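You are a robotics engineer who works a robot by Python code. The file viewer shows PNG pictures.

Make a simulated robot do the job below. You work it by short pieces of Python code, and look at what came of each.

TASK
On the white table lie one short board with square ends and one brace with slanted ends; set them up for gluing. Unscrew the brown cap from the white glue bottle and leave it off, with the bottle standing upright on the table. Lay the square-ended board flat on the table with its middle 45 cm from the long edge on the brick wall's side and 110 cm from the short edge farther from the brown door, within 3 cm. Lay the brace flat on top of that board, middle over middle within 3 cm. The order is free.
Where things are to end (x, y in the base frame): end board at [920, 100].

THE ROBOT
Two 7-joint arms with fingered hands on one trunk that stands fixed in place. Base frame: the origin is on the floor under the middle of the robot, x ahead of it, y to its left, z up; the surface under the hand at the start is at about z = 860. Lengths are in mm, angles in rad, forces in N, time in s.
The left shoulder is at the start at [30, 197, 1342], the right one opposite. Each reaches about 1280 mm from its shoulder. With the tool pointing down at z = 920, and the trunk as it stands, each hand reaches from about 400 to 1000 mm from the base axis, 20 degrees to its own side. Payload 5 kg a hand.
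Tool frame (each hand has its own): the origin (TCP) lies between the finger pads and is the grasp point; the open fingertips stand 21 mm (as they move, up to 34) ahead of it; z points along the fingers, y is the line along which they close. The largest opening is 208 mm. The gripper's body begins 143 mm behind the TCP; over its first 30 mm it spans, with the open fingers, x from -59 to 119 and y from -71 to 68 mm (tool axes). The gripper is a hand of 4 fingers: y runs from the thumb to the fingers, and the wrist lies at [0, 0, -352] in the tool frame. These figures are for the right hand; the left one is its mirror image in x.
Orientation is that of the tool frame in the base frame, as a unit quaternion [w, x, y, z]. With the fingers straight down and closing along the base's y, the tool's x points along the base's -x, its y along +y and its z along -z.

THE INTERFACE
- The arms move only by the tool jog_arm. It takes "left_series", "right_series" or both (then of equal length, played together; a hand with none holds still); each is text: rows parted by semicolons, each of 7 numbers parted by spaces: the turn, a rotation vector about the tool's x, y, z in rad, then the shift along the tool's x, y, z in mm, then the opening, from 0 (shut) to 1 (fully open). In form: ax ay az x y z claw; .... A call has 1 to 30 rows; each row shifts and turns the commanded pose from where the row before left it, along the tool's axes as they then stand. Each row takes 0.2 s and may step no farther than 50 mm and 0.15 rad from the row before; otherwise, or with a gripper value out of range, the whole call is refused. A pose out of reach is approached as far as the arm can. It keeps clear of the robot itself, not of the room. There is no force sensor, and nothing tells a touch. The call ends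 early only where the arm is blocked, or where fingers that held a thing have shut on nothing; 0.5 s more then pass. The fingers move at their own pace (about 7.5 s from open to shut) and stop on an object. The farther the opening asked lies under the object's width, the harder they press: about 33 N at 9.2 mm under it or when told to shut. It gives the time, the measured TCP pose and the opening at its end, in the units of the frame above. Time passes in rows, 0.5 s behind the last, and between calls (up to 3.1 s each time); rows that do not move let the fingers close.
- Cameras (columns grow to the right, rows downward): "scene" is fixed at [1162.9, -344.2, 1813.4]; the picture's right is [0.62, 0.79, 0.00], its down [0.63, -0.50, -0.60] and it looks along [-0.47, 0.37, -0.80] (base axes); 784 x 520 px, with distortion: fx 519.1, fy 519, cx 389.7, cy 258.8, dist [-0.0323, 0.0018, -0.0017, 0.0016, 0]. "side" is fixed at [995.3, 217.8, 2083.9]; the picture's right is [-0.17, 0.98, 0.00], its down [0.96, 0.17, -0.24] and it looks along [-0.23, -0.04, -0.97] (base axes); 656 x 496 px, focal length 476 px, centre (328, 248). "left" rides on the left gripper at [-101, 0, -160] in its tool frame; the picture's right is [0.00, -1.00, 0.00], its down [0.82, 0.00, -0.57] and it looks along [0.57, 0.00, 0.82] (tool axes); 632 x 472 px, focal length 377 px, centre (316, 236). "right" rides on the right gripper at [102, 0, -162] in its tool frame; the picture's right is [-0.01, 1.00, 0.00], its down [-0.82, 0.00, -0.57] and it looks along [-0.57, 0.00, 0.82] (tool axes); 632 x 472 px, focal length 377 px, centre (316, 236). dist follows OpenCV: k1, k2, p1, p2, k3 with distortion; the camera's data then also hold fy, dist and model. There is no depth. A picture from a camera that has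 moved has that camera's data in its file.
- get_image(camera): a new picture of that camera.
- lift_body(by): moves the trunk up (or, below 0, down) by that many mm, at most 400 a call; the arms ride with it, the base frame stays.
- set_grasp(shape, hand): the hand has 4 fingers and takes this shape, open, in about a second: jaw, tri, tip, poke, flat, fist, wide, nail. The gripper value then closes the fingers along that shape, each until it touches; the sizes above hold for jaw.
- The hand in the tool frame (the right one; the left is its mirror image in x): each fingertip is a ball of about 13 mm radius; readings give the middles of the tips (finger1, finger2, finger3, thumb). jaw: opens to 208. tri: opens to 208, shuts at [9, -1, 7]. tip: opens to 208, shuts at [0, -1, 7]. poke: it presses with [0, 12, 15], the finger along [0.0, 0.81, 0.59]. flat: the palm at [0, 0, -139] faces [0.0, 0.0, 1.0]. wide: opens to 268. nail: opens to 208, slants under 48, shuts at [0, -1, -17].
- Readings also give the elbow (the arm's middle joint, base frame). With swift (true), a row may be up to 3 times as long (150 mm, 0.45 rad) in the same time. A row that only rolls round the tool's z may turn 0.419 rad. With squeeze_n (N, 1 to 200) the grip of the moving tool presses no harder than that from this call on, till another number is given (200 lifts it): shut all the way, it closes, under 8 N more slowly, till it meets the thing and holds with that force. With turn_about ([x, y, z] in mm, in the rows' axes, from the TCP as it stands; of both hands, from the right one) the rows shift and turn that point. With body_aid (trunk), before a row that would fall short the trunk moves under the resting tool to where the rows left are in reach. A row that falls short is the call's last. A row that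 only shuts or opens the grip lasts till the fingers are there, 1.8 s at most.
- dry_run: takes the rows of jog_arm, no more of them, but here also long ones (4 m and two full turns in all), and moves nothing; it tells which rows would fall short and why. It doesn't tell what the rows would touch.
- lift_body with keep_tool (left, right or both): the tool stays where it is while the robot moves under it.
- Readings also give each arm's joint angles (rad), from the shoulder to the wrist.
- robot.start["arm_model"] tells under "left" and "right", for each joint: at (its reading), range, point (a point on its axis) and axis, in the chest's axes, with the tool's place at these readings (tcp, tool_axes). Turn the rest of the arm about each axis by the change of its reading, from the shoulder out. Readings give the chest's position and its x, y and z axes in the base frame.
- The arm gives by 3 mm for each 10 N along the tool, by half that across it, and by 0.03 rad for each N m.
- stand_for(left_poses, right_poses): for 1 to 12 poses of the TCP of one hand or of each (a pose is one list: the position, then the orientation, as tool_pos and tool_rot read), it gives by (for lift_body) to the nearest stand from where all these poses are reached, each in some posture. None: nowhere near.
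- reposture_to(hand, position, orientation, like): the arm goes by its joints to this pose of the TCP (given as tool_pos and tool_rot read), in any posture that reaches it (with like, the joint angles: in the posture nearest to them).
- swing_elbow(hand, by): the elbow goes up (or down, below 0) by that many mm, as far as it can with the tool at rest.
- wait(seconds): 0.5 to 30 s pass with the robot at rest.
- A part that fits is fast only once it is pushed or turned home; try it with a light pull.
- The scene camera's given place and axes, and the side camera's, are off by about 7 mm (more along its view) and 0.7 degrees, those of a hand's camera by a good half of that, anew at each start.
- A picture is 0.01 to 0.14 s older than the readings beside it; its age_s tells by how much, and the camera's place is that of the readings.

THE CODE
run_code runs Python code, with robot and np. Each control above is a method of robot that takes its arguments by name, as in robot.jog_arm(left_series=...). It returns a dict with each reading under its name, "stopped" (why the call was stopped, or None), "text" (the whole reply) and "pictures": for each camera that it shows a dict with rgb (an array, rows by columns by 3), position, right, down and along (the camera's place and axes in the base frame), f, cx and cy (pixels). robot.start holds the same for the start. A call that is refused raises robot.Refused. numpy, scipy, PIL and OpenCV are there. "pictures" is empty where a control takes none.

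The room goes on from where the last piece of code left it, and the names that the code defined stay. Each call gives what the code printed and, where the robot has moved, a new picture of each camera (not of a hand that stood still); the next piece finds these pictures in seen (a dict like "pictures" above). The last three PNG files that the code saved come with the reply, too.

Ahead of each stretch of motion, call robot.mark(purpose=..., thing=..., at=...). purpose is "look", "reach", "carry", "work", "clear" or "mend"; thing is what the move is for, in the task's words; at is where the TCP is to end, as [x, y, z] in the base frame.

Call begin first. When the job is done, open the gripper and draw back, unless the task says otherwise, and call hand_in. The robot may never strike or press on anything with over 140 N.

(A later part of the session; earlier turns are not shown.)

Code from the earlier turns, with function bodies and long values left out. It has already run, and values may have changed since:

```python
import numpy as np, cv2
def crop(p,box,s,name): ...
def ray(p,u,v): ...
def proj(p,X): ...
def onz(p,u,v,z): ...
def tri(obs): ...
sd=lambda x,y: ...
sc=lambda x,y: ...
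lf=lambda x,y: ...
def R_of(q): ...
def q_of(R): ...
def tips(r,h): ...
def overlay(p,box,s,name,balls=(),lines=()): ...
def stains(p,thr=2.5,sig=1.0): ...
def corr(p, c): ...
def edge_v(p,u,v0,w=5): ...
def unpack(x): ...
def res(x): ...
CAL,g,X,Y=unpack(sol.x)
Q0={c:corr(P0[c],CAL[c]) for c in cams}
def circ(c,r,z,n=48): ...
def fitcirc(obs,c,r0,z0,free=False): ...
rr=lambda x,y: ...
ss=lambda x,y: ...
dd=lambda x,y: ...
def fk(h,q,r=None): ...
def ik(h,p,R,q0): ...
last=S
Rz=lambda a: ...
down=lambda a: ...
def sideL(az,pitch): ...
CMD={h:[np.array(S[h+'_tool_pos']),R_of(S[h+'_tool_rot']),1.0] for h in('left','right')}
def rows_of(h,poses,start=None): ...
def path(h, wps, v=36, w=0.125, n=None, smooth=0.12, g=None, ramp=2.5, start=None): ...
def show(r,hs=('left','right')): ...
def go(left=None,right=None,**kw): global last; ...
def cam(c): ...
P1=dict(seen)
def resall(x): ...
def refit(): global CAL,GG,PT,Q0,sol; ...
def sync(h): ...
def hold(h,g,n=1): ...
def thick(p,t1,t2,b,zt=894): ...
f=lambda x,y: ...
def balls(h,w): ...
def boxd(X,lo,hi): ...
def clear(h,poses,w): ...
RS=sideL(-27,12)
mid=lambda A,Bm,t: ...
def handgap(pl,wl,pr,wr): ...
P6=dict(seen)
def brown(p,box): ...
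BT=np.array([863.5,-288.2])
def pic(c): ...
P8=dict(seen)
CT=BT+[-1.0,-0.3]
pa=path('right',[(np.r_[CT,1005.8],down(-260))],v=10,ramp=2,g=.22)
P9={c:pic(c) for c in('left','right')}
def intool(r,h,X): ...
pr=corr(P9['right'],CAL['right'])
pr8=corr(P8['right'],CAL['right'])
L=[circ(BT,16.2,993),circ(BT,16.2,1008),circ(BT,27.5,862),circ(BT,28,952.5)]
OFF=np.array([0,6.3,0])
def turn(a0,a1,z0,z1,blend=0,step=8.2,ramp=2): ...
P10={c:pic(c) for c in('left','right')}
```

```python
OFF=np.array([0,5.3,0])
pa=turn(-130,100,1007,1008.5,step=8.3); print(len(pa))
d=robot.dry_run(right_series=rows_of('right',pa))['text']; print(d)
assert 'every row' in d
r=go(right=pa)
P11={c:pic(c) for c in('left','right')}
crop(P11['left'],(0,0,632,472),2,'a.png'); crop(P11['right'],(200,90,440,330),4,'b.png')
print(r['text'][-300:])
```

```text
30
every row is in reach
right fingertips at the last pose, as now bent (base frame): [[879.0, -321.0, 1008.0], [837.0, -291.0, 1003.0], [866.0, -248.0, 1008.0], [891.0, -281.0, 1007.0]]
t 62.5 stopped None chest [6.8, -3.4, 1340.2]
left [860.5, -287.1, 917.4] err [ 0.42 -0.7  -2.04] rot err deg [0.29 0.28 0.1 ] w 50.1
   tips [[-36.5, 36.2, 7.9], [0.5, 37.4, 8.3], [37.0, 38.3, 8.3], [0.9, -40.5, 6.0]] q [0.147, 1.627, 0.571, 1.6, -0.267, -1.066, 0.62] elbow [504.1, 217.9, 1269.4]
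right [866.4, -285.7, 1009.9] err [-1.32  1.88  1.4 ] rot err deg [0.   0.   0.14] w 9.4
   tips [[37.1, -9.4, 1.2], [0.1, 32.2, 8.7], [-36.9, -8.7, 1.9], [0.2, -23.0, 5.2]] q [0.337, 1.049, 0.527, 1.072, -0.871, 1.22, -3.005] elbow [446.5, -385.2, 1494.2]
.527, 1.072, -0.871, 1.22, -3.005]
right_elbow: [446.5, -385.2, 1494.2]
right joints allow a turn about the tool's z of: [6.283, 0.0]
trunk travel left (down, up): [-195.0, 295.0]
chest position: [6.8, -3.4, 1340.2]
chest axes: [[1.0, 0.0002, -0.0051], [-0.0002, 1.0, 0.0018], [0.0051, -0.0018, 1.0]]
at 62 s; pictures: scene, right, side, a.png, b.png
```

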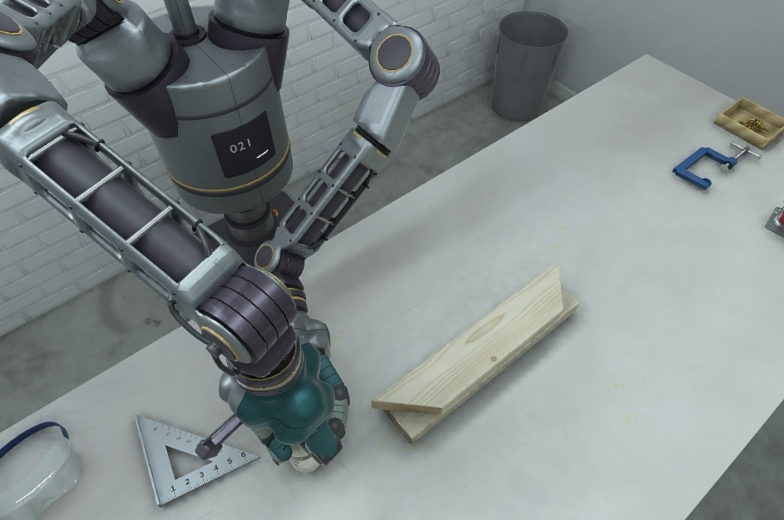

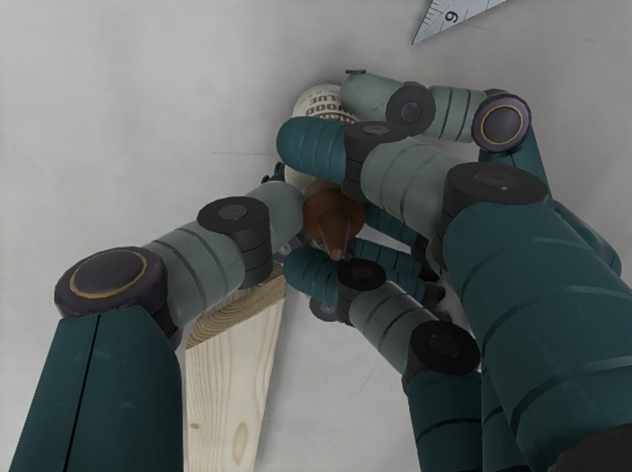

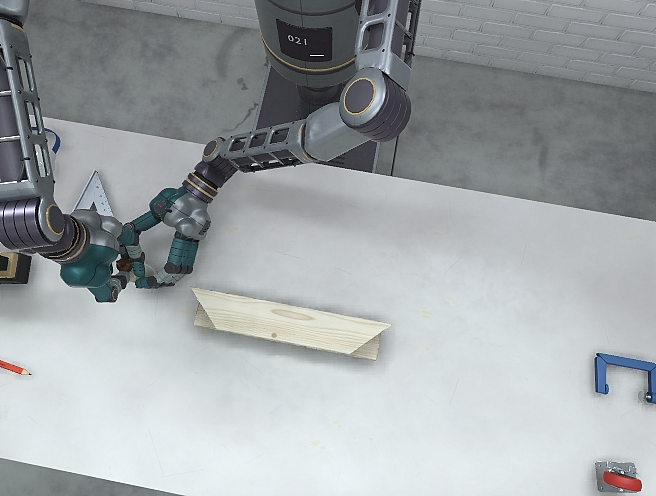

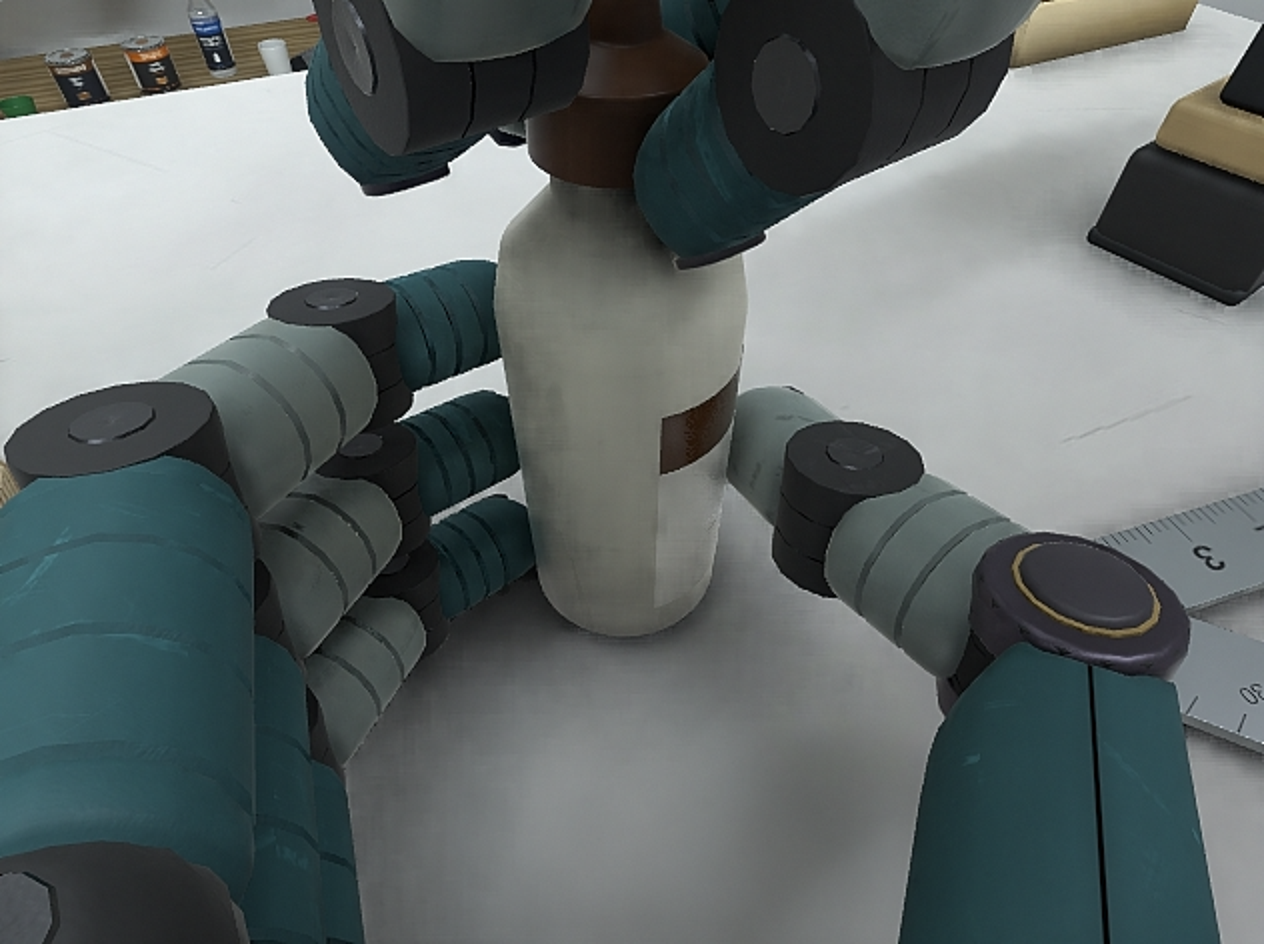

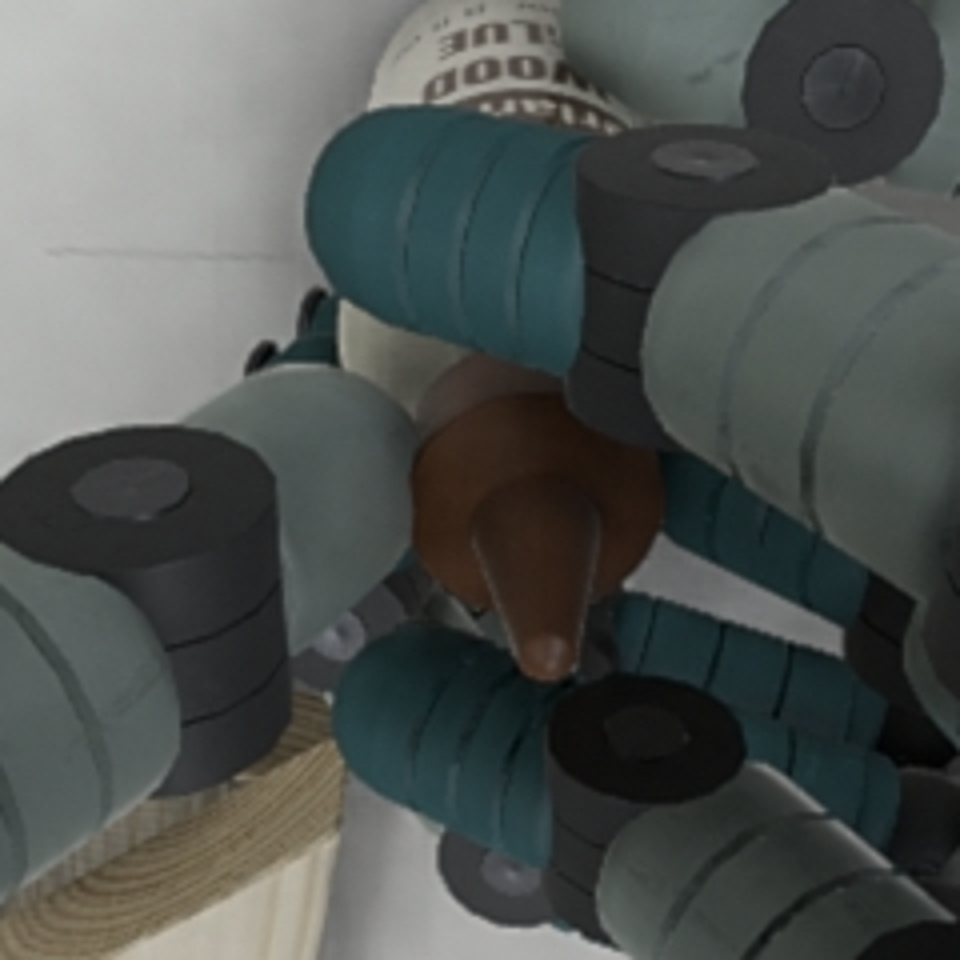

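```python
P,R,g=CMD['right']
robot.mark(purpose='work',thing='brown cap',at=(P+[0,0,6]).round().tolist())
r=go(right=[(P+[0,0,z],R,0.0) for z in(2,4,6)])
P12={c:pic(c) for c in('left',)}
crop(P12['left'],(0,0,632,472),2,'a.png')
```

```text
t 63.3 stopped None chest [6.7, -2.9, 1340.2]
left [860.5, -286.8, 917.5] err [ 0.42 -0.4  -1.94] rot err deg [ 0.1   0.25 -0.06] w 50.1
   tips [[-36.5, 36.2, 7.9], [0.5, 37.4, 8.3], [37.0, 38.3, 8.3], [0.9, -40.5, 6.0]] q [0.148, 1.627, 0.571, 1.6, -0.269, -1.066, 0.621] elbow [504.1, 217.9, 1269.4]
right [867.6, -285.1, 1017.1] err [-0.12  2.48  2.6 ] rot err deg [ 0.    0.   -0.18] w 9.4
   tips [[37.1, -9.4, 1.2], [0.1, 32.2, 8.7], [-36.9, -8.7, 1.9], [0.2, -23.0, 5.2]] q [0.335, 1.042, 0.529, 1.072, -0.866, 1.225, -3.004] elbow [445.0, -380.4, 1497.8]
at 63 s; pictures: scene, right, side, a.png
```

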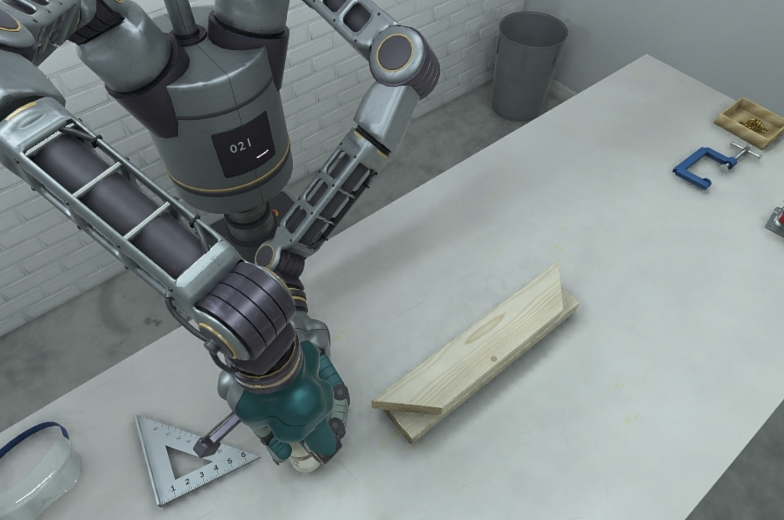

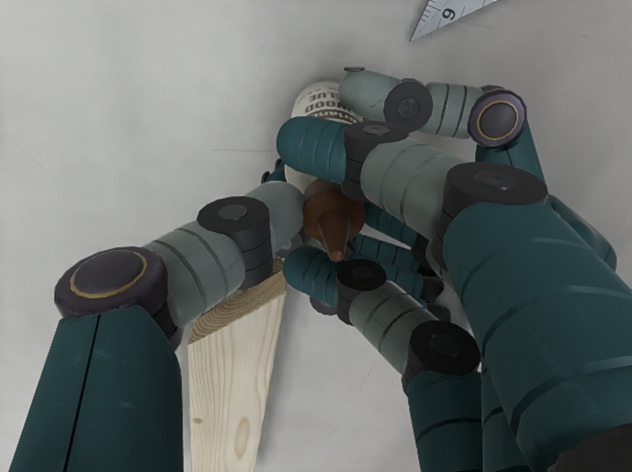

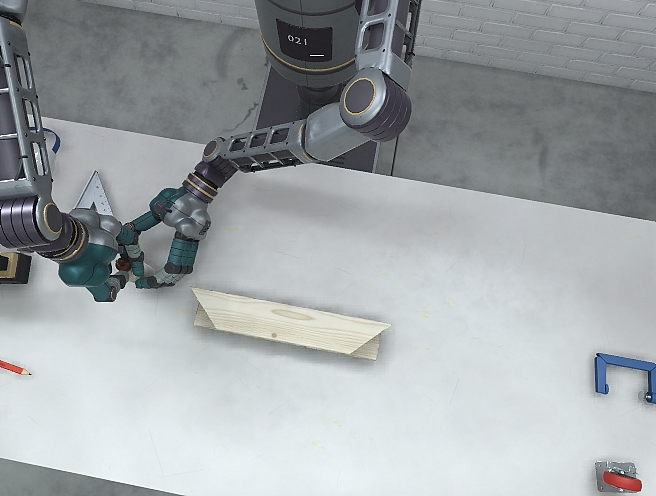

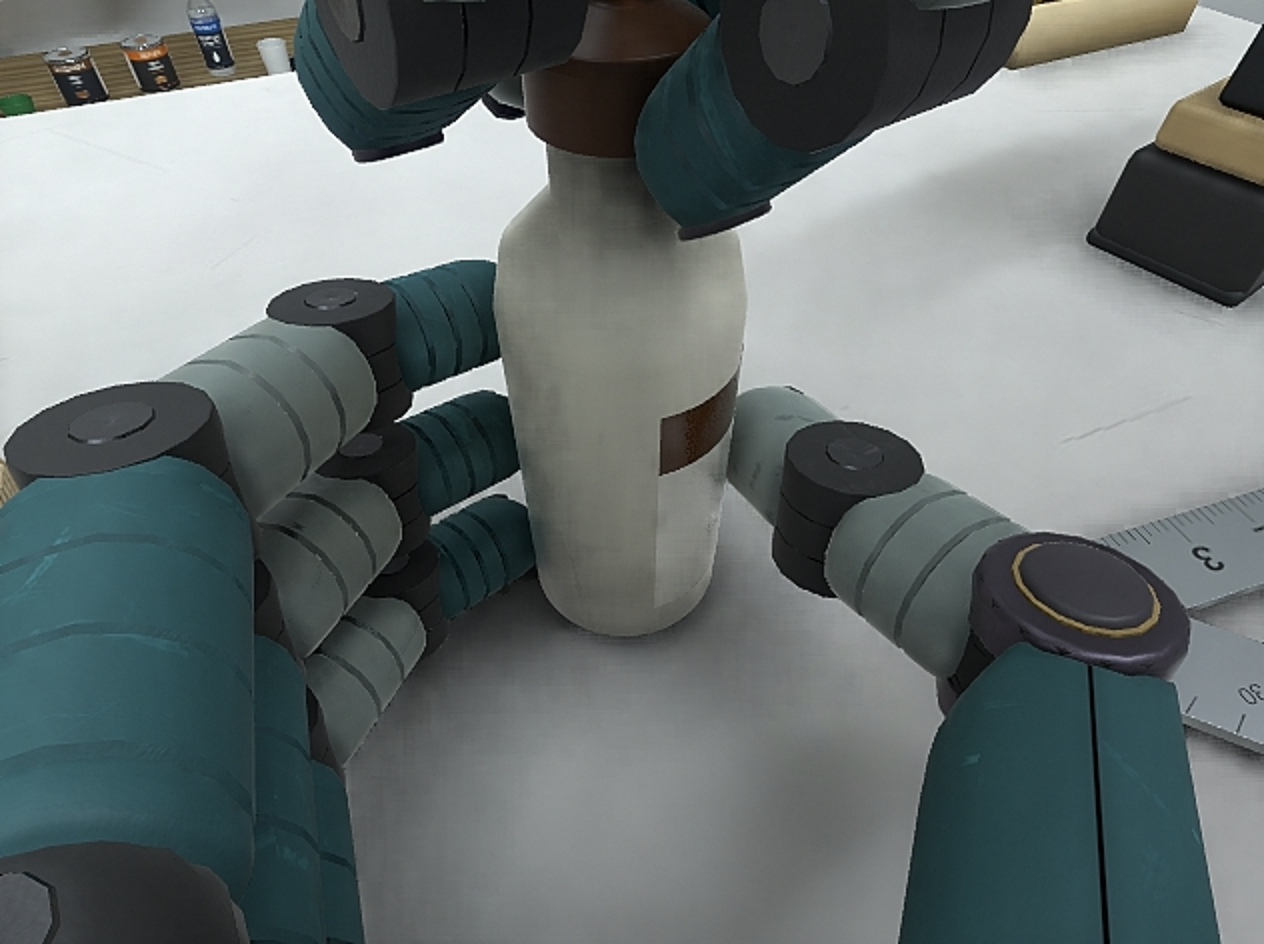

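```python
for uv,z in(((31,257),880),((27,283),880),((64,228),862),((96,170),862),((31,375),862)): print(onz(Q0['side'],*uv,z))
pr1=corr(P1['right'],CAL['right'])
print(onz(pr1,378,352,860),onz(pr1,415,349,860))
P,R,g=CMD['right']; CP=np.array([900.,-420.])
pa=path('right',[(P+[0,0,42],R),(np.r_[CP,1052],down(80)),(np.r_[CP,900],down(80))],v=24,smooth=.07)
BT0=BT; clear('right',pa,30)
print([round(handgap(CMD['left'],52,p,30)) for p in pa], handgap(CMD['left'],80,(np.r_[CP,884],down(80)),60))
print(robot.dry_run(right_series=rows_of('right',pa+[(np.r_[CP,880],down(80),0)]))['text'])
```

```text
[ 869.56 -588.21  880.  ]
[ 936.34 -576.1   880.  ]
[ 776.2  -539.71  862.  ]
[ 601.64 -504.7   862.  ]
[1153.57 -502.78  862.  ]
[ 752.11 -785.08  860.  ] [ 819.45 -806.72  860.  ]
[ 868. -288. 1019.] table 138 stack 126 bottle -13
[ 868. -288. 1033.] table 152 stack 134 bottle -13
[ 869. -293. 1049.] table 168 stack 147 bottle -12
[ 873. -308. 1056.] table 175 stack 160 bottle -5
[ 878. -330. 1055.] table 174 stack 174 bottle -6
[ 883. -352. 1054.] table 173 stack 189 bottle -7
[ 889. -374. 1054.] table 173 stack 205 bottle 6
[ 894. -396. 1053.] table 172 stack 222 bottle 26
[ 898. -413. 1047.] table 166 stack 234 bottle 39
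[ 900. -420. 1031.] table 150 stack 233 bottle 41
[ 900. -420. 1008.] table 127 stack 226 bottle 40
[ 900. -420.  985.] table 104 stack 219 bottle 40
[ 900. -420.  963.] table 82 stack 214 bottle 40
[ 900. -420.  940.] table 59 stack 210 bottle 39
[ 900. -420.  918.] table 37 stack 208 bottle 38
[ 900. -420.  905.] table 24 stack 208 bottle 38
[ 900. -420.  900.] table 19 stack 207 bottle 38
[27, 31, 39, 51, 68, 86, 97, 105, 105, 94, 76, 59, 43, 28, 17, 14, 13] -6.140700825336104
every row is in reach
right fingertips at the last pose, as now bent (base frame): [[902.0, -456.0, 881.0], [868.0, -412.0, 874.0], [915.0, -383.0, 881.0], [922.0, -422.0, 878.0]]
at 63 s; pictures: scene, side
```

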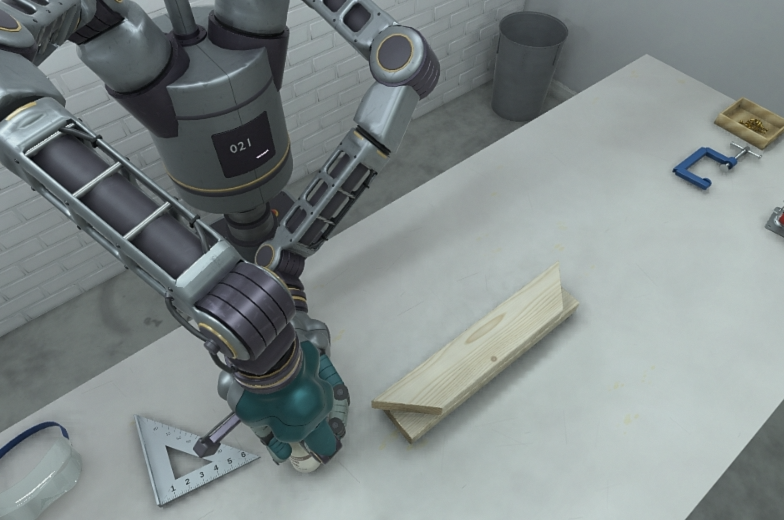

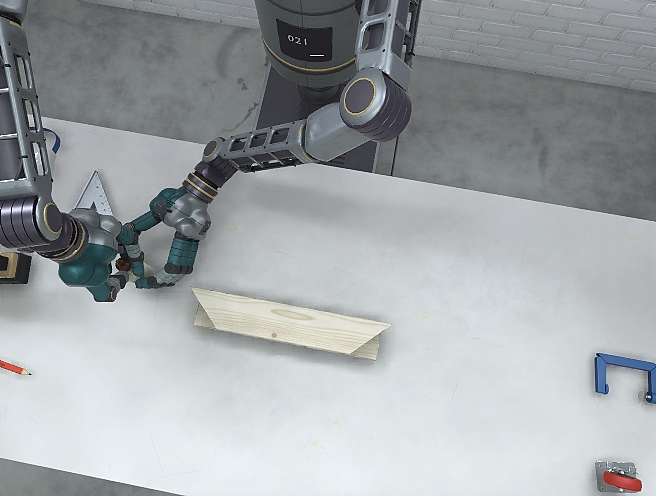

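```python
crop(P1['right'],(370,270,540,460),5,'a.png')
crop(P6['left'],(420,0,632,200),4.5,'b.png')
for z in(900,950,1000,1050,1100): print(z,onz(pr1,435,352,z),onz(pr1,455,365,z),onz(pr1,433,305,z),onz(Q0['side'],0,255,z), onz(Q0['right'],0,200,z))
p6=corr(P6['left'],CAL['left'])
print(onz(p6,513,98,860),onz(p6,572,122,860),onz(p6,631,85,860))
```

```text
900 [ 856.06 -777.47  900.  ] [ 879.31 -828.82  900.  ] [ 883.89 -662.58  900.  ] [ 880.93 -654.01  900.  ] [ 962.49 -567.05  900.  ]
950 [ 861.36 -709.72  950.  ] [ 881.92 -755.11  950.  ] [ 885.98 -608.13  950.  ] [ 885.74 -617.2   950.  ] [ 934.38 -518.61  950.  ]
1000 [ 866.67 -641.96 1000.  ] [ 884.54 -681.41 1000.  ] [ 888.06 -553.69 1000.  ] [ 890.54 -580.4  1000.  ] [ 906.28 -470.16 1000.  ]
1050 [ 871.98 -574.21 1050.  ] [ 887.15 -607.71 1050.  ] [ 890.14 -499.24 1050.  ] [ 895.35 -543.6  1050.  ] [ 878.17 -421.72 1050.  ]
1100 [ 877.28 -506.45 1100.  ] [ 889.76 -534.   1100.  ] [ 892.22 -444.8  1100.  ] [ 900.15 -506.8  1100.  ] [ 850.06 -373.27 1100.  ]
[ 935.72 -587.67  860.  ] [ 866.93 -602.28  860.  ] [ 892.97 -743.12  860.  ]
at 63 s; pictures: a.png, b.png
```

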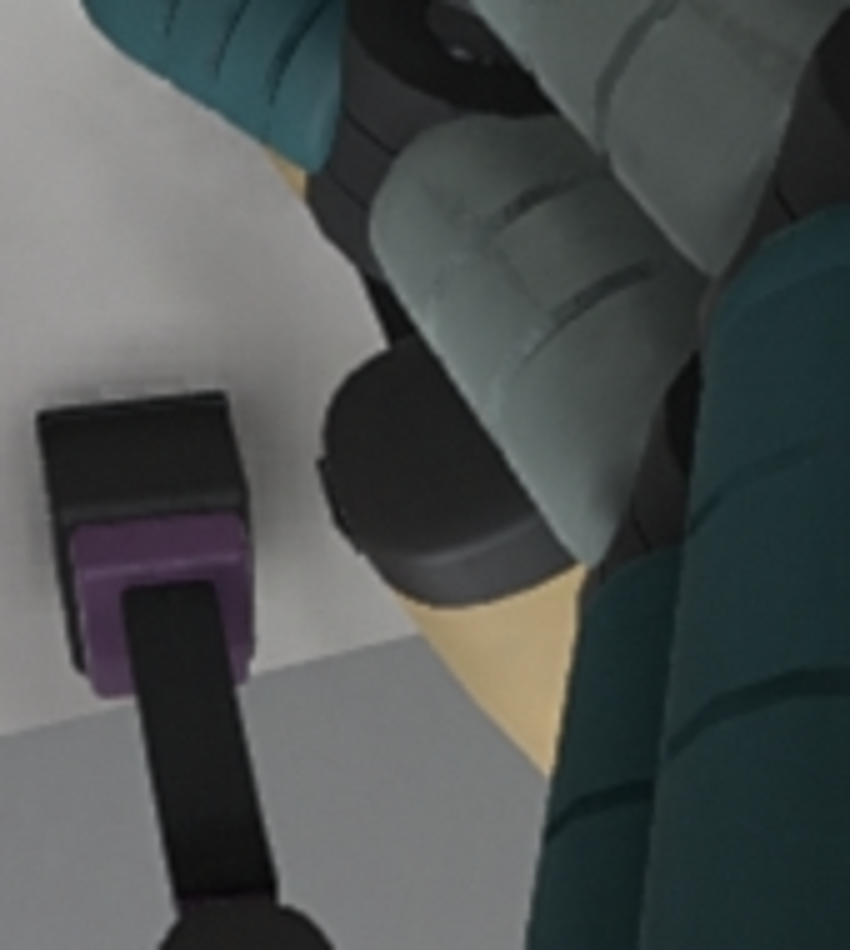

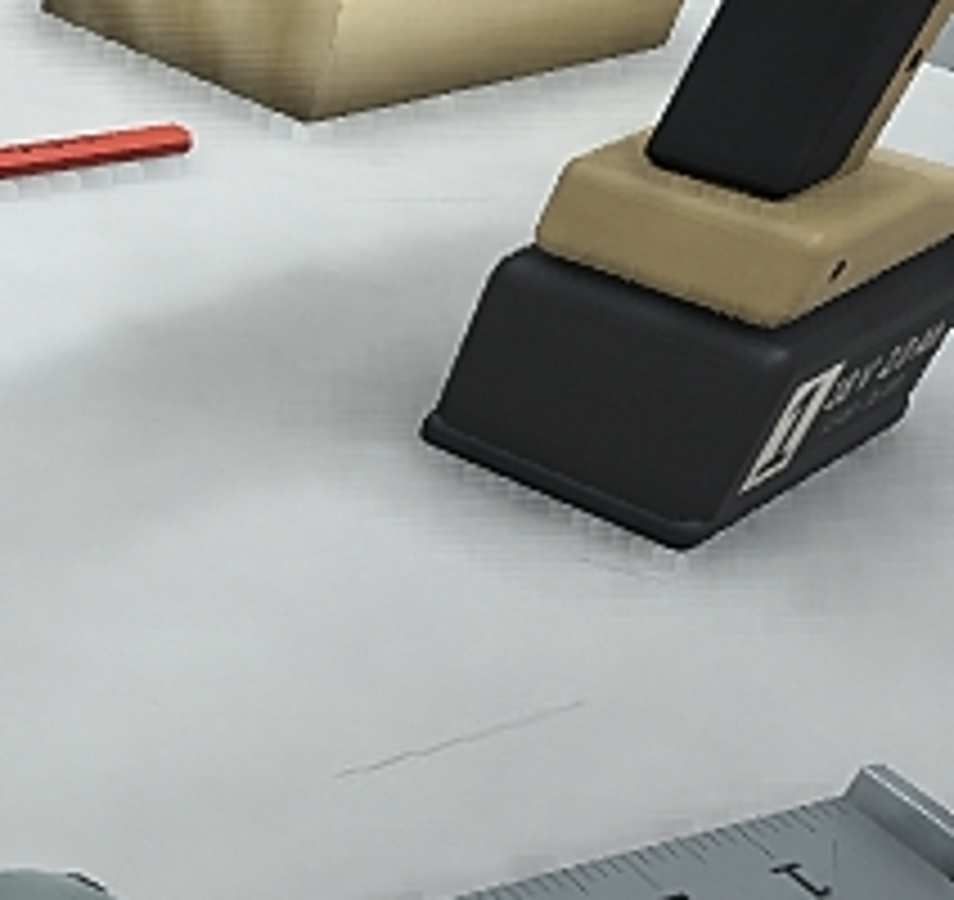

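```python
out=[]; b=balls('right',55)
for x in range(880,961,10):
  for y in range(-480,-369,10):
    if np.hypot(x-30,y+197)>925: continue
    for a in range(0,91,10):
        Pp=np.array([x,y,884.]); Rr=down(a); X=Pp+b[:,:3]@Rr.T
        gb=(np.hypot(np.maximum(0,X[:,2]-1008),np.maximum(0,np.linalg.norm(X[:,:2]-BT,axis=1)-29))-b[:,3]).min()
        gd=(boxd(X,np.array([860,-800,860]),np.array([945,-570,1110]))-b[:,3]).min()
        gh=handgap(CMD['left'],52,(Pp,Rr),55)
        out.append((round(min(gb,gd,gh)),x,y,a,round(gb),round(gd),round(gh)))
print(sorted(out)[::-1][:12])
print(np.linalg.norm(fk('right',[0,1.2,0,.3,0,1,0])[2][5]-fk('right',[0,1.2,0,.3,0,1,0])[2][1]))
for cp,a in(((925,-425),88),((930,-415),88),((940,-415),85)):
    q,e=ik('right',np.r_[cp,884],down(a),np.array(last['right_joint angles'])); print(q,e)
    print(robot.dry_run(right_series=rows_of('right',[(P+[0,0,40],R,0),(np.r_[cp,1050],down(a),0),(np.r_[cp,880],down(a),0)]))['text'][:200])
```

```text
[(30, 910, -450, 30, 33, 30, 33), (29, 920, -440, 30, 30, 42, 29), (29, 910, -450, 40, 30, 32, 29), (28, 900, -450, 30, 29, 30, 28), (24, 920, -440, 40, 24, 42, 30), (24, 920, -440, 20, 32, 34, 24), (24, 910, -440, 30, 24, 40, 24), (24, 910, -450, 20, 38, 24, 28), (23, 920, -440, 50, 25, 29, 23), (23, 900, -450, 40, 28, 32, 23), (23, 900, -450, 20, 36, 24, 23), (23, 890, -450, 30, 26, 30, 23)]
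922.5527374746777
[ 0.53  1.48  1.16  0.61 -1.56  1.4  -3.  ] 17.372754198989874
right hand would fall short: row 2, 3 (row 2: joint 7 at its end (1 is at the shoulder); short by 46.0 mm and 0.07 rad; the last pose is in reach with the trunk moved by -50.0 mm; with body_aid the ro
[ 0.51  1.49  1.16  0.59 -1.56  1.4  -3.  ] 17.586357971497034
right hand would fall short: row 2, 3 (row 2: joint 7 at its end (1 is at the shoulder); short by 50.0 mm and 0.07 rad; the last pose is in reach with the trunk moved by -50.0 mm; with body_aid the ro
[ 0.47  1.51  1.17  0.49 -1.56  1.4  -3.  ] 18.328586227430993
right hand would fall short: row 2, 3 (row 2: joint 7 at its end (1 is at the shoulder); short by 46.0 mm and 0.087 rad; no clear posture reaches the last pose from here; it does with the tool turned
at 63 s; pictures: scene, side
```

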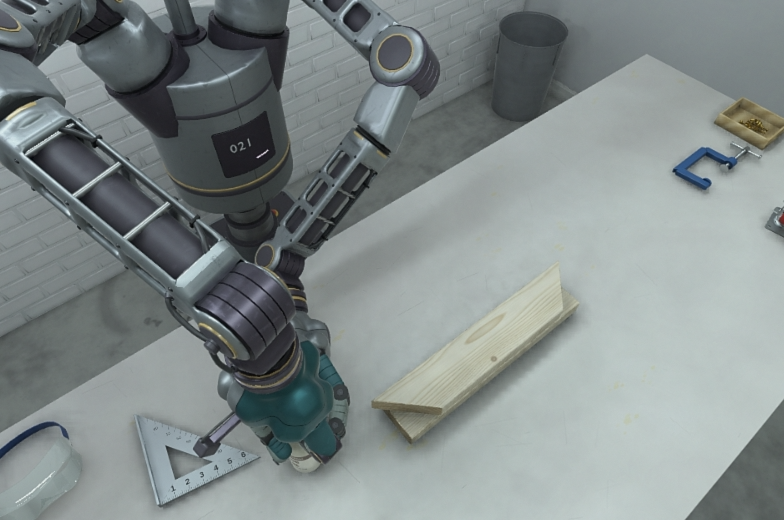

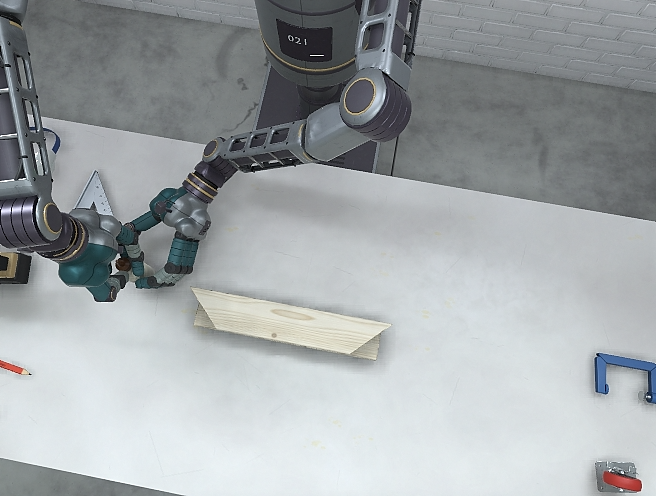

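```python
P,R,g=CMD['right']
robot.mark(purpose='carry',thing='brown cap',at=(P+[0,0,55]).round().tolist())
r=go(right=path('right',[(P+[0,0,55],down(93))],v=14,ramp=2))
assert r['stopped'] is None
robot.mark(purpose='clear',thing='white glue bottle',at=[700,130,1050])
r=go(left=hold('left',.42))
```

```text
t 64.8 stopped None chest [6.6, -2.9, 1340.2]
left [860.2, -287.2, 917.5] err [ 0.12 -0.8  -1.94] rot err deg [ 0.37  0.02 -0.1 ] w 50.1
   tips [[-37.2, 36.0, 6.4], [0.5, 37.4, 8.3], [37.0, 38.3, 8.3], [0.9, -40.5, 6.0]] q [0.147, 1.628, 0.569, 1.599, -0.269, -1.068, 0.618] elbow [504.1, 217.9, 1269.4]
right [867.3, -286.5, 1071.3] err [-0.42  1.08  1.8 ] rot err deg [ 0.08 -0.08  0.08] w 9.4
   tips [[37.1, -9.4, 1.2], [0.1, 32.2, 8.7], [-36.9, -8.7, 1.9], [0.2, -23.0, 5.2]] q [0.309, 0.984, 0.524, 1.056, -0.824, 1.285, -2.906] elbow [436.1, -374.7, 1526.0]
t 66.3 stopped None chest [6.8, -2.9, 1340.2]
left [860.4, -287.0, 917.3] err [ 0.32 -0.6  -2.14] rot err deg [ 0.28 -0.05  0.01] w 87.1
   tips [[-38.3, 56.3, 7.7], [-0.1, 55.8, 7.8], [36.9, 56.1, 7.7], [-0.5, -59.5, 6.3]] q [0.147, 1.628, 0.569, 1.599, -0.272, -1.07, 0.62] elbow [504.3, 220.4, 1264.9]
right [867.3, -286.3, 1070.9] err [-0.42  1.28  1.4 ] rot err deg [0.16 0.   0.24] w 9.7
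   tips [[36.6, -3.1, 5.1], [-0.8, 29.2, 8.6], [-37.3, -2.5, 6.5], [-0.2, -26.2, 6.0]] q [0.309, 0.986, 0.524, 1.052, -0.822, 1.286, -2.908] elbow [436.1, -374.7, 1526.0]
at 66 s; pictures: scene, right, left, side
```

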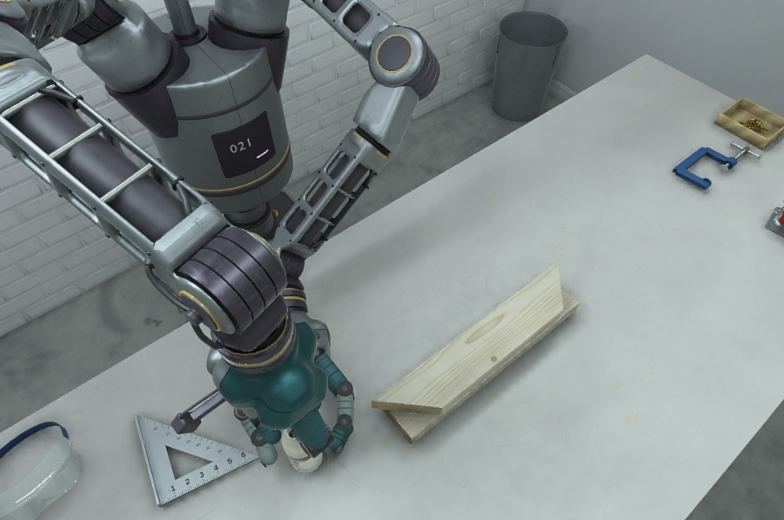

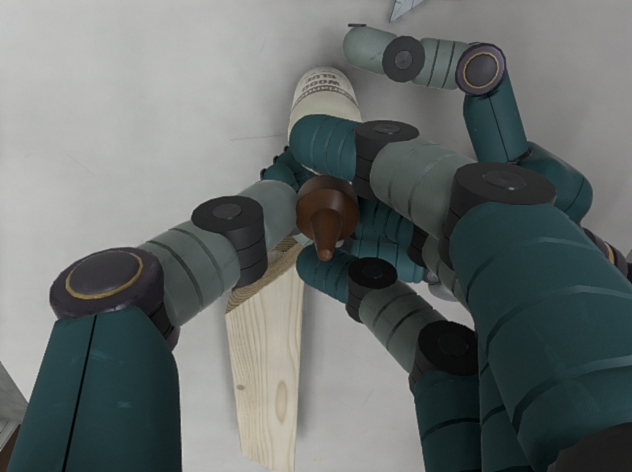

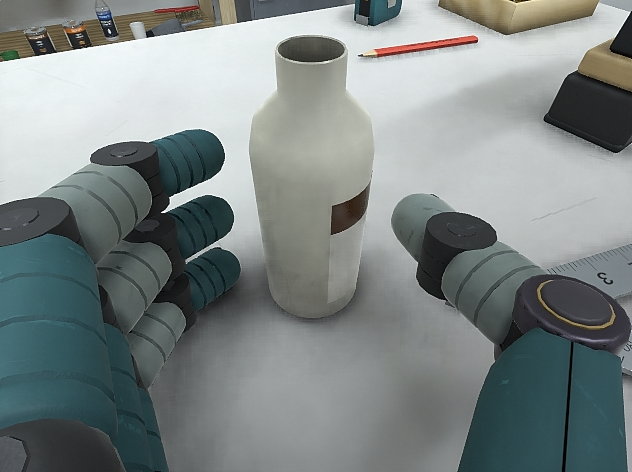

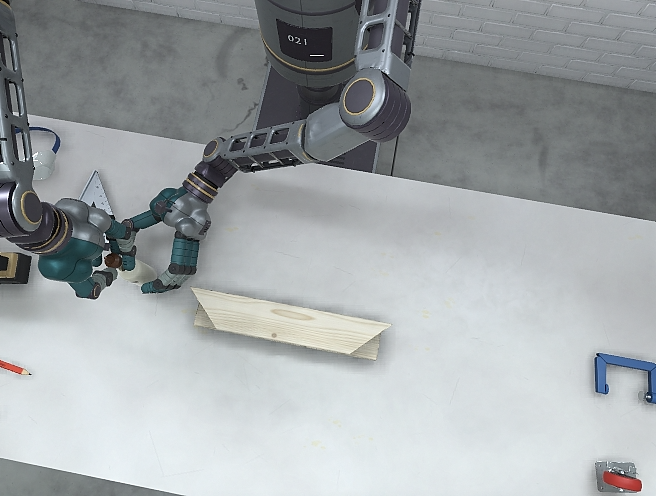

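```python
P,R,g=CMD['left']
pl=path('left',[(P-RS[:,2]*105+[0,0,8],RS),([690,110,1060],sideL(-27,32))],v=34,smooth=.08)
clear('left',pl[:8],87); gaps=[round(handgap(p,87,CMD['right'],30)) for p in pl]; print(gaps)
CP=np.array([735.,-230.]); P,R,g=CMD['right']
prr=path('right',[(np.r_[CP+[5,-2],1062],down(25)),(np.r_[CP,960],down(5)),(np.r_[CP,898],down(5))],v=26,smooth=.08)
b=balls('right',30); gb=[]
for Pp,Rr,_ in prr:
    X=Pp+b[:,:3]@Rr.T; gb.append(round((np.hypot(np.maximum(0,X[:,2]-1008),np.maximum(0,np.linalg.norm(X[:,:2]-BT,axis=1)-29))-b[:,3]).min()))
print(gb,[round(handgap(pl[-1],87,p,30)) for p in prr])
d=robot.dry_run(left_series=rows_of('left',pl))['text']; print(d)
assert 'every row' in d and min(gaps)>15 and min(gb)>25
r=go(left=pl); assert r['stopped'] is None
robot.mark(purpose='carry',thing='brown cap',at=[735,-230,884])
r=go(right=prr)
```

```text
[ 854. -284.  921.] table 10 stack 20 bottle 15
[ 837. -275.  927.] table 16 stack 24 bottle 16
[ 810. -261.  936.] table 25 stack 33 bottle 30
[ 784. -245.  945.] table 34 stack 54 bottle 53
[ 767. -222.  955.] table 44 stack 69 bottle 74
[ 758. -192.  964.] table 53 stack 77 bottle 89
[ 751. -161.  974.] table 63 stack 87 bottle 108
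[ 744. -130.  984.] table 73 stack 97 bottle 131
[47, 63, 72, 71, 82, 101, 115, 123, 137, 156, 179, 203, 230, 257, 283, 300, 305]
[40, 40, 39, 38, 38, 37, 40, 47, 57, 68, 74, 73, 69, 70, 73, 76, 74, 63, 59] [302, 292, 277, 262, 249, 236, 225, 215, 206, 198, 192, 185, 180, 176, 176, 180, 186, 187, 187]
every row is in reach
left fingertips at the last pose, as now bent (base frame): [[739.0, 148.0, 1087.0], [721.0, 157.0, 1055.0], [704.0, 166.0, 1024.0], [667.0, 55.0, 1056.0]]
t 70.9 stopped None chest [6.6, -0.9, 1341.8]
left [690.6, 109.4, 1059.2] err [ 0.6 -0.6 -0.8] rot err deg [ 0.2   0.07 -0.29] w 87.0
   tips [[-36.2, 56.9, 7.8], [-0.1, 55.8, 7.8], [36.9, 56.1, 7.7], [-0.5, -59.5, 6.3]] q [0.717, 0.717, 0.574, 2.429, -0.195, -0.689, 0.716] elbow [302.4, 506.7, 1585.8]
right [866.1, -284.4, 1072.5] err [-1.62  3.18  3.  ] rot err deg [0.   0.   0.16] w 9.8
   tips [[36.6, -3.1, 5.1], [-0.8, 29.2, 8.6], [-37.3, -2.5, 6.5], [-0.2, -26.2, 6.0]] q [0.309, 0.988, 0.524, 1.049, -0.822, 1.288, -2.909] elbow [436.8, -378.8, 1525.6]
t 75.9 stopped None chest [6.2, -0.6, 1341.7]
left [689.6, 109.3, 1060.3] err [-0.4 -0.7  0.3] rot err deg [ 0.2   0.07 -0.29] w 87.0
   tips [[-36.2, 56.9, 7.8], [-0.1, 55.8, 7.8], [36.9, 56.1, 7.7], [-0.5, -59.5, 6.3]] q [0.716, 0.716, 0.574, 2.429, -0.194, -0.689, 0.716] elbow [303.0, 504.4, 1589.3]
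right [734.5, -228.9, 902.0] err [-0.5  1.1  4. ] rot err deg [-0.12  0.11 -0.07] w 9.3
   tips [[36.9, -9.1, 2.3], [-0.1, 31.4, 9.5], [-37.2, -9.1, 2.4], [0.1, -22.6, 4.1]] q [0.197, 0.915, 0.166, 1.595, -0.75, 0.749, -1.166] elbow [431.2, -355.6, 1557.8]
at 76 s; pictures: scene, right, left, side
```

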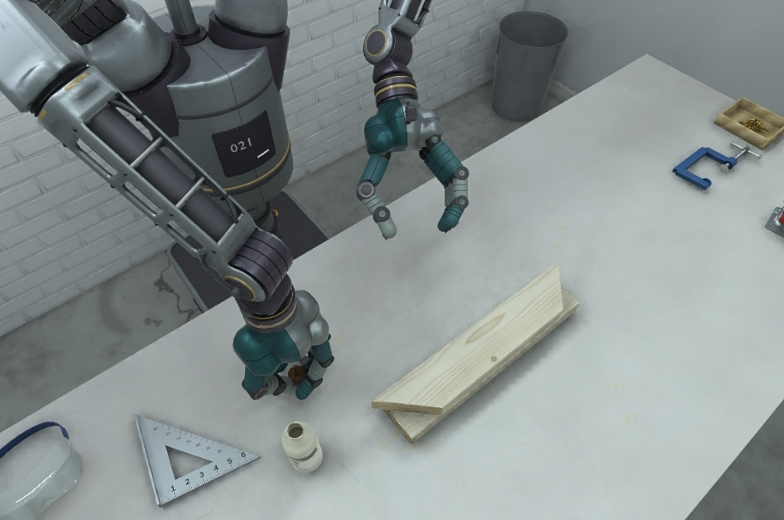

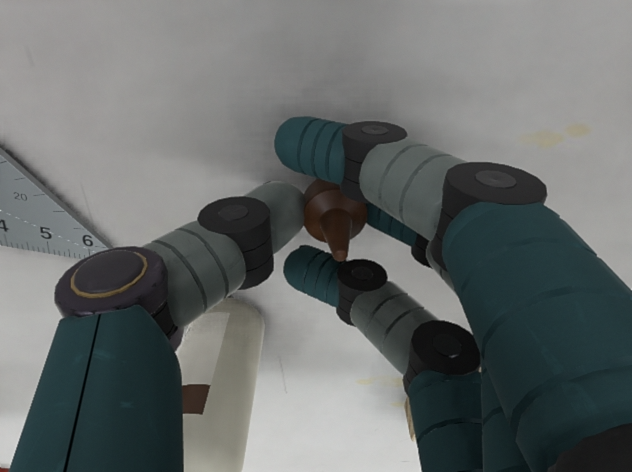

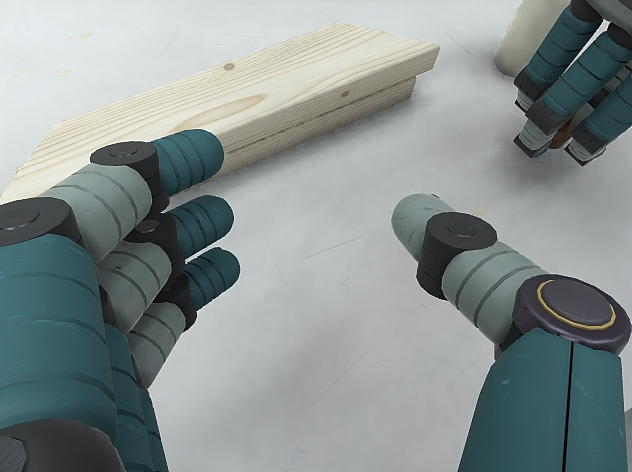

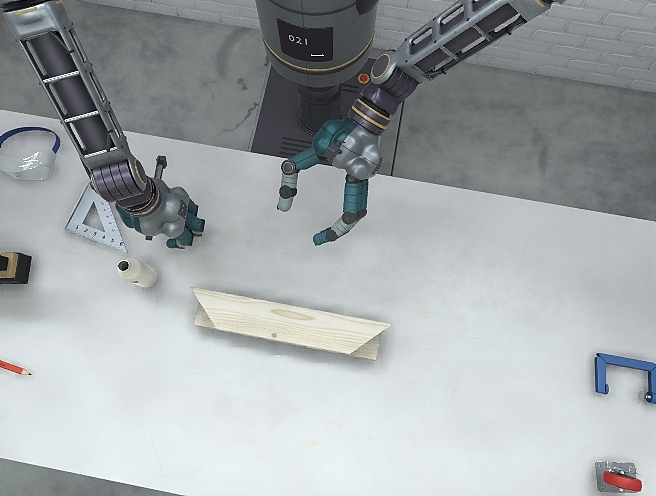

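```python
r=go(right=path('right',[(np.r_[CP,881],down(5))],v=6,ramp=2)); assert r['stopped'] is None
Pa=pic('left'); crop(Pa,(470,80,632,210),6,'a.png')
robot.mark(purpose='clear',thing='brown cap',at=[700,-250,1100])
r=go(right=hold('right',.28))
Pb=pic('left'); crop(Pb,(470,80,632,210),6,'b.png')
```

```text
t 77.4 stopped None chest [6.1, -0.6, 1341.7]
left [689.5, 109.4, 1060.5] err [-0.5 -0.6  0.5] rot err deg [ 0.2   0.07 -0.29] w 87.0
   tips [[-36.2, 56.9, 7.8], [-0.1, 55.8, 7.8], [36.9, 56.1, 7.7], [-0.5, -59.5, 6.3]] q [0.716, 0.716, 0.574, 2.429, -0.194, -0.689, 0.716] elbow [303.0, 504.4, 1589.3]
right [733.6, -227.8, 884.3] err [-1.4  2.2  3.3] rot err deg [-0.12  0.11 -0.07] w 8.9
   tips [[36.9, -9.1, 2.3], [0.2, 30.9, 8.9], [-37.2, -9.1, 2.4], [0.3, -23.0, 4.7]] q [0.197, 0.941, 0.155, 1.588, -0.759, 0.728, -1.159] elbow [436.0, -349.6, 1548.3]
t 79.3 stopped None chest [6.1, -0.6, 1341.7]
left [689.6, 109.4, 1060.4] err [-0.4 -0.6  0.4] rot err deg [ 0.2   0.07 -0.29] w 87.0
   tips [[-36.2, 56.9, 7.8], [-0.1, 55.8, 7.8], [36.9, 56.1, 7.7], [-0.5, -59.5, 6.3]] q [0.716, 0.716, 0.574, 2.429, -0.194, -0.689, 0.716] elbow [303.0, 504.4, 1589.3]
right [733.7, -227.8, 884.3] err [-1.3  2.2  3.3] rot err deg [-0.12  0.11 -0.07] w 58.3
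   tips [[37.2, 41.2, 9.1], [-0.2, 44.8, 9.6], [-36.8, 42.6, 9.1], [0.2, -44.9, 6.4]] q [0.197, 0.941, 0.155, 1.588, -0.761, 0.728, -1.157] elbow [436.0, -349.6, 1548.3]
at 79 s; pictures: scene, right, side, a.png, b.png
```

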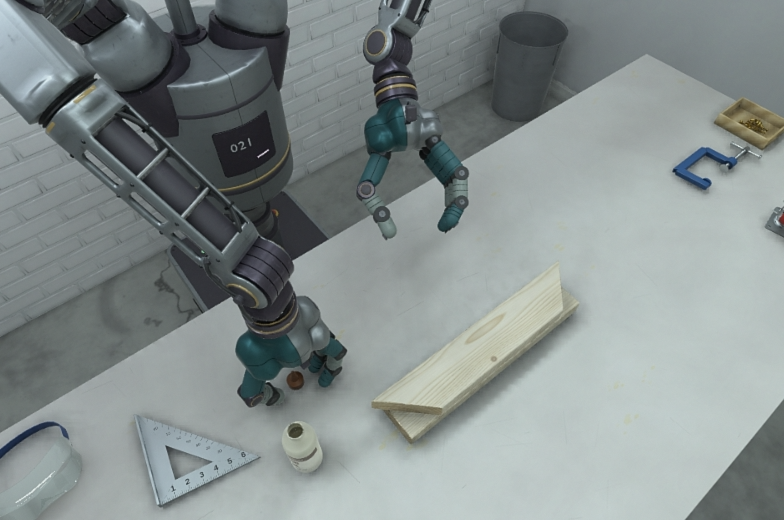

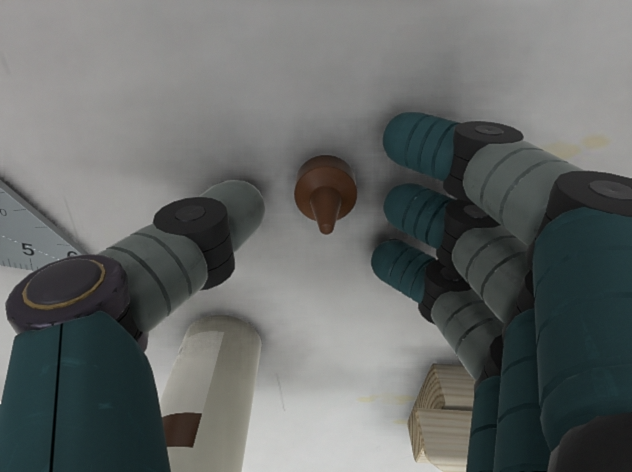

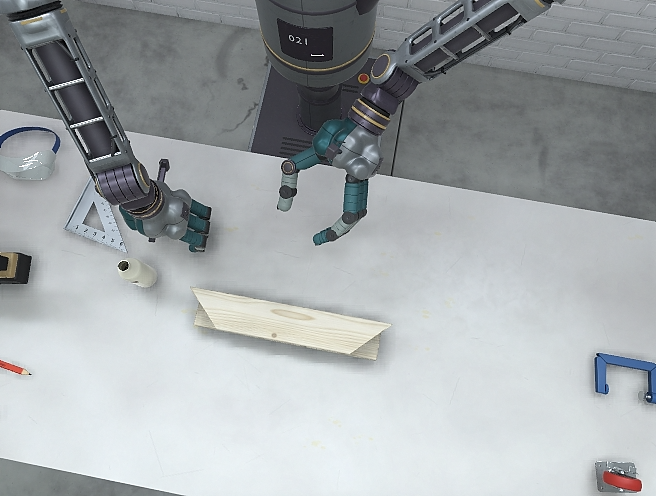

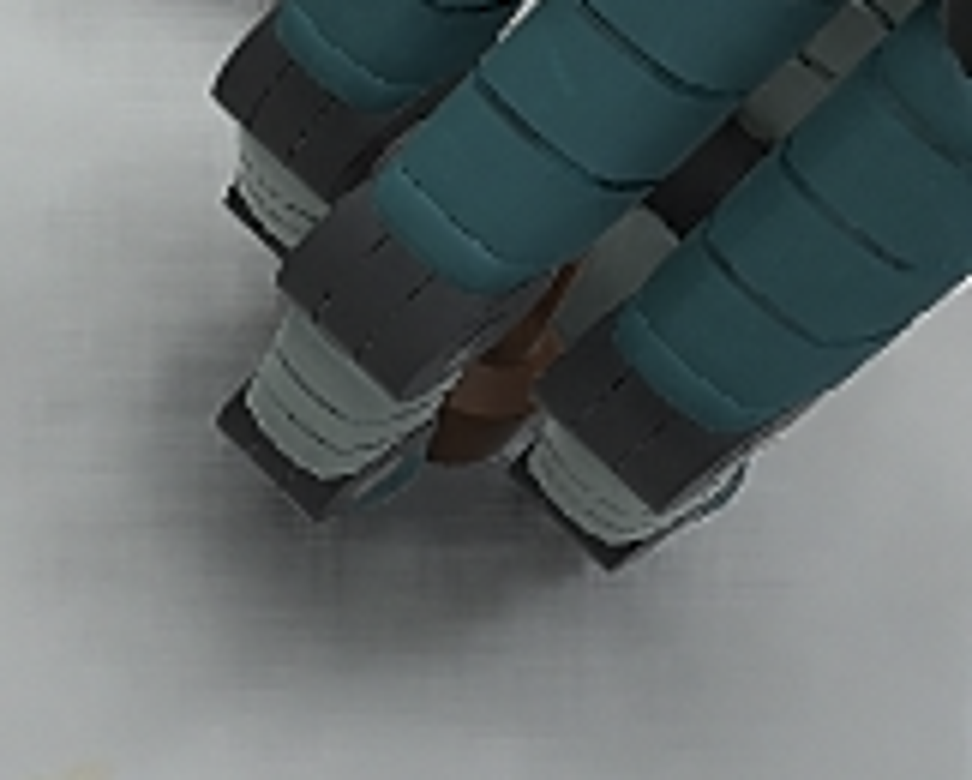

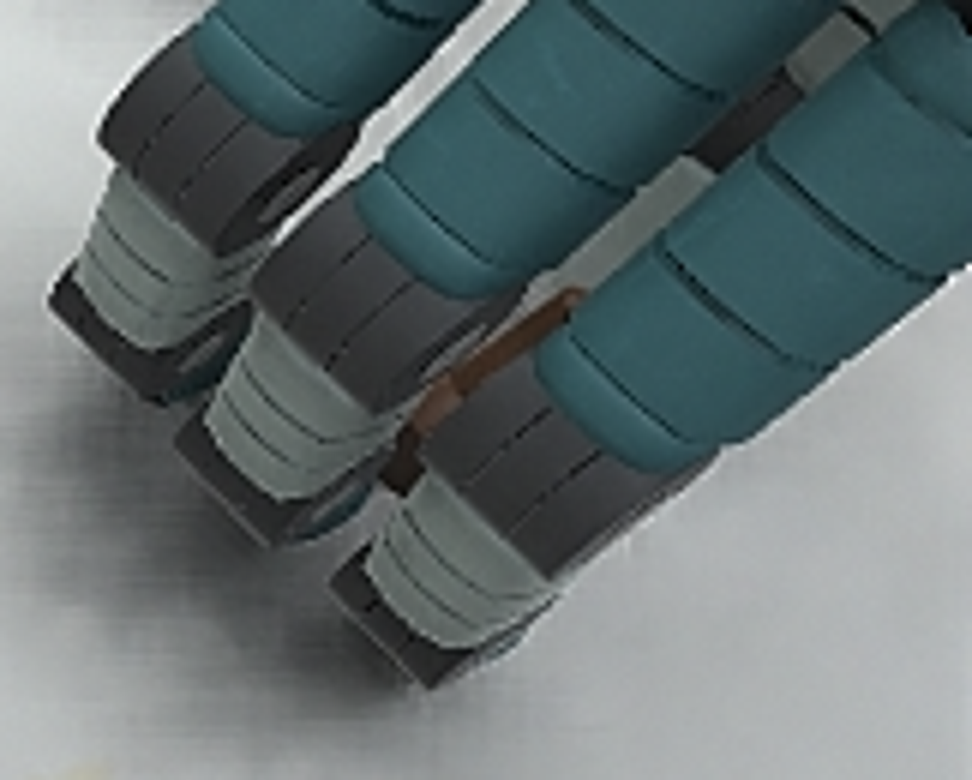

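```python
r=go(right=path('right',[(np.r_[CP,975],down(5)),([660,-250,1130],down(5))],v=32,smooth=.1,g=.5))
ps,pc=pic('side'),pic('scene')
crop(ps,(180,275,400,375),6,'a.png'); crop(pc,(260,250,600,490),4,'b.png')
```

```text
t 82.0 stopped None chest [4.0, 0.2, 1340.2]
left [689.8, 109.2, 1060.3] err [-0.2 -0.8  0.3] rot err deg [ 0.2   0.07 -0.29] w 87.0
   tips [[-36.2, 56.9, 7.8], [-0.1, 55.8, 7.8], [36.9, 56.1, 7.7], [-0.5, -59.5, 6.3]] q [0.716, 0.716, 0.574, 2.428, -0.194, -0.688, 0.716] elbow [303.0, 504.4, 1589.3]
right [658.3, -247.7, 1132.5] err [-1.7  2.3  2.5] rot err deg [ 0.12 -0.11 -0.19] w 103.0
   tips [[37.5, 64.0, 9.3], [0.0, 64.1, 9.9], [-37.1, 63.7, 9.3], [0.5, -67.3, 5.8]] q [0.211, 0.489, 0.276, 1.792, -0.588, 0.972, -1.26] elbow [288.2, -375.7, 1704.9]
at 82 s; pictures: scene, right, side, a.png, b.png
```

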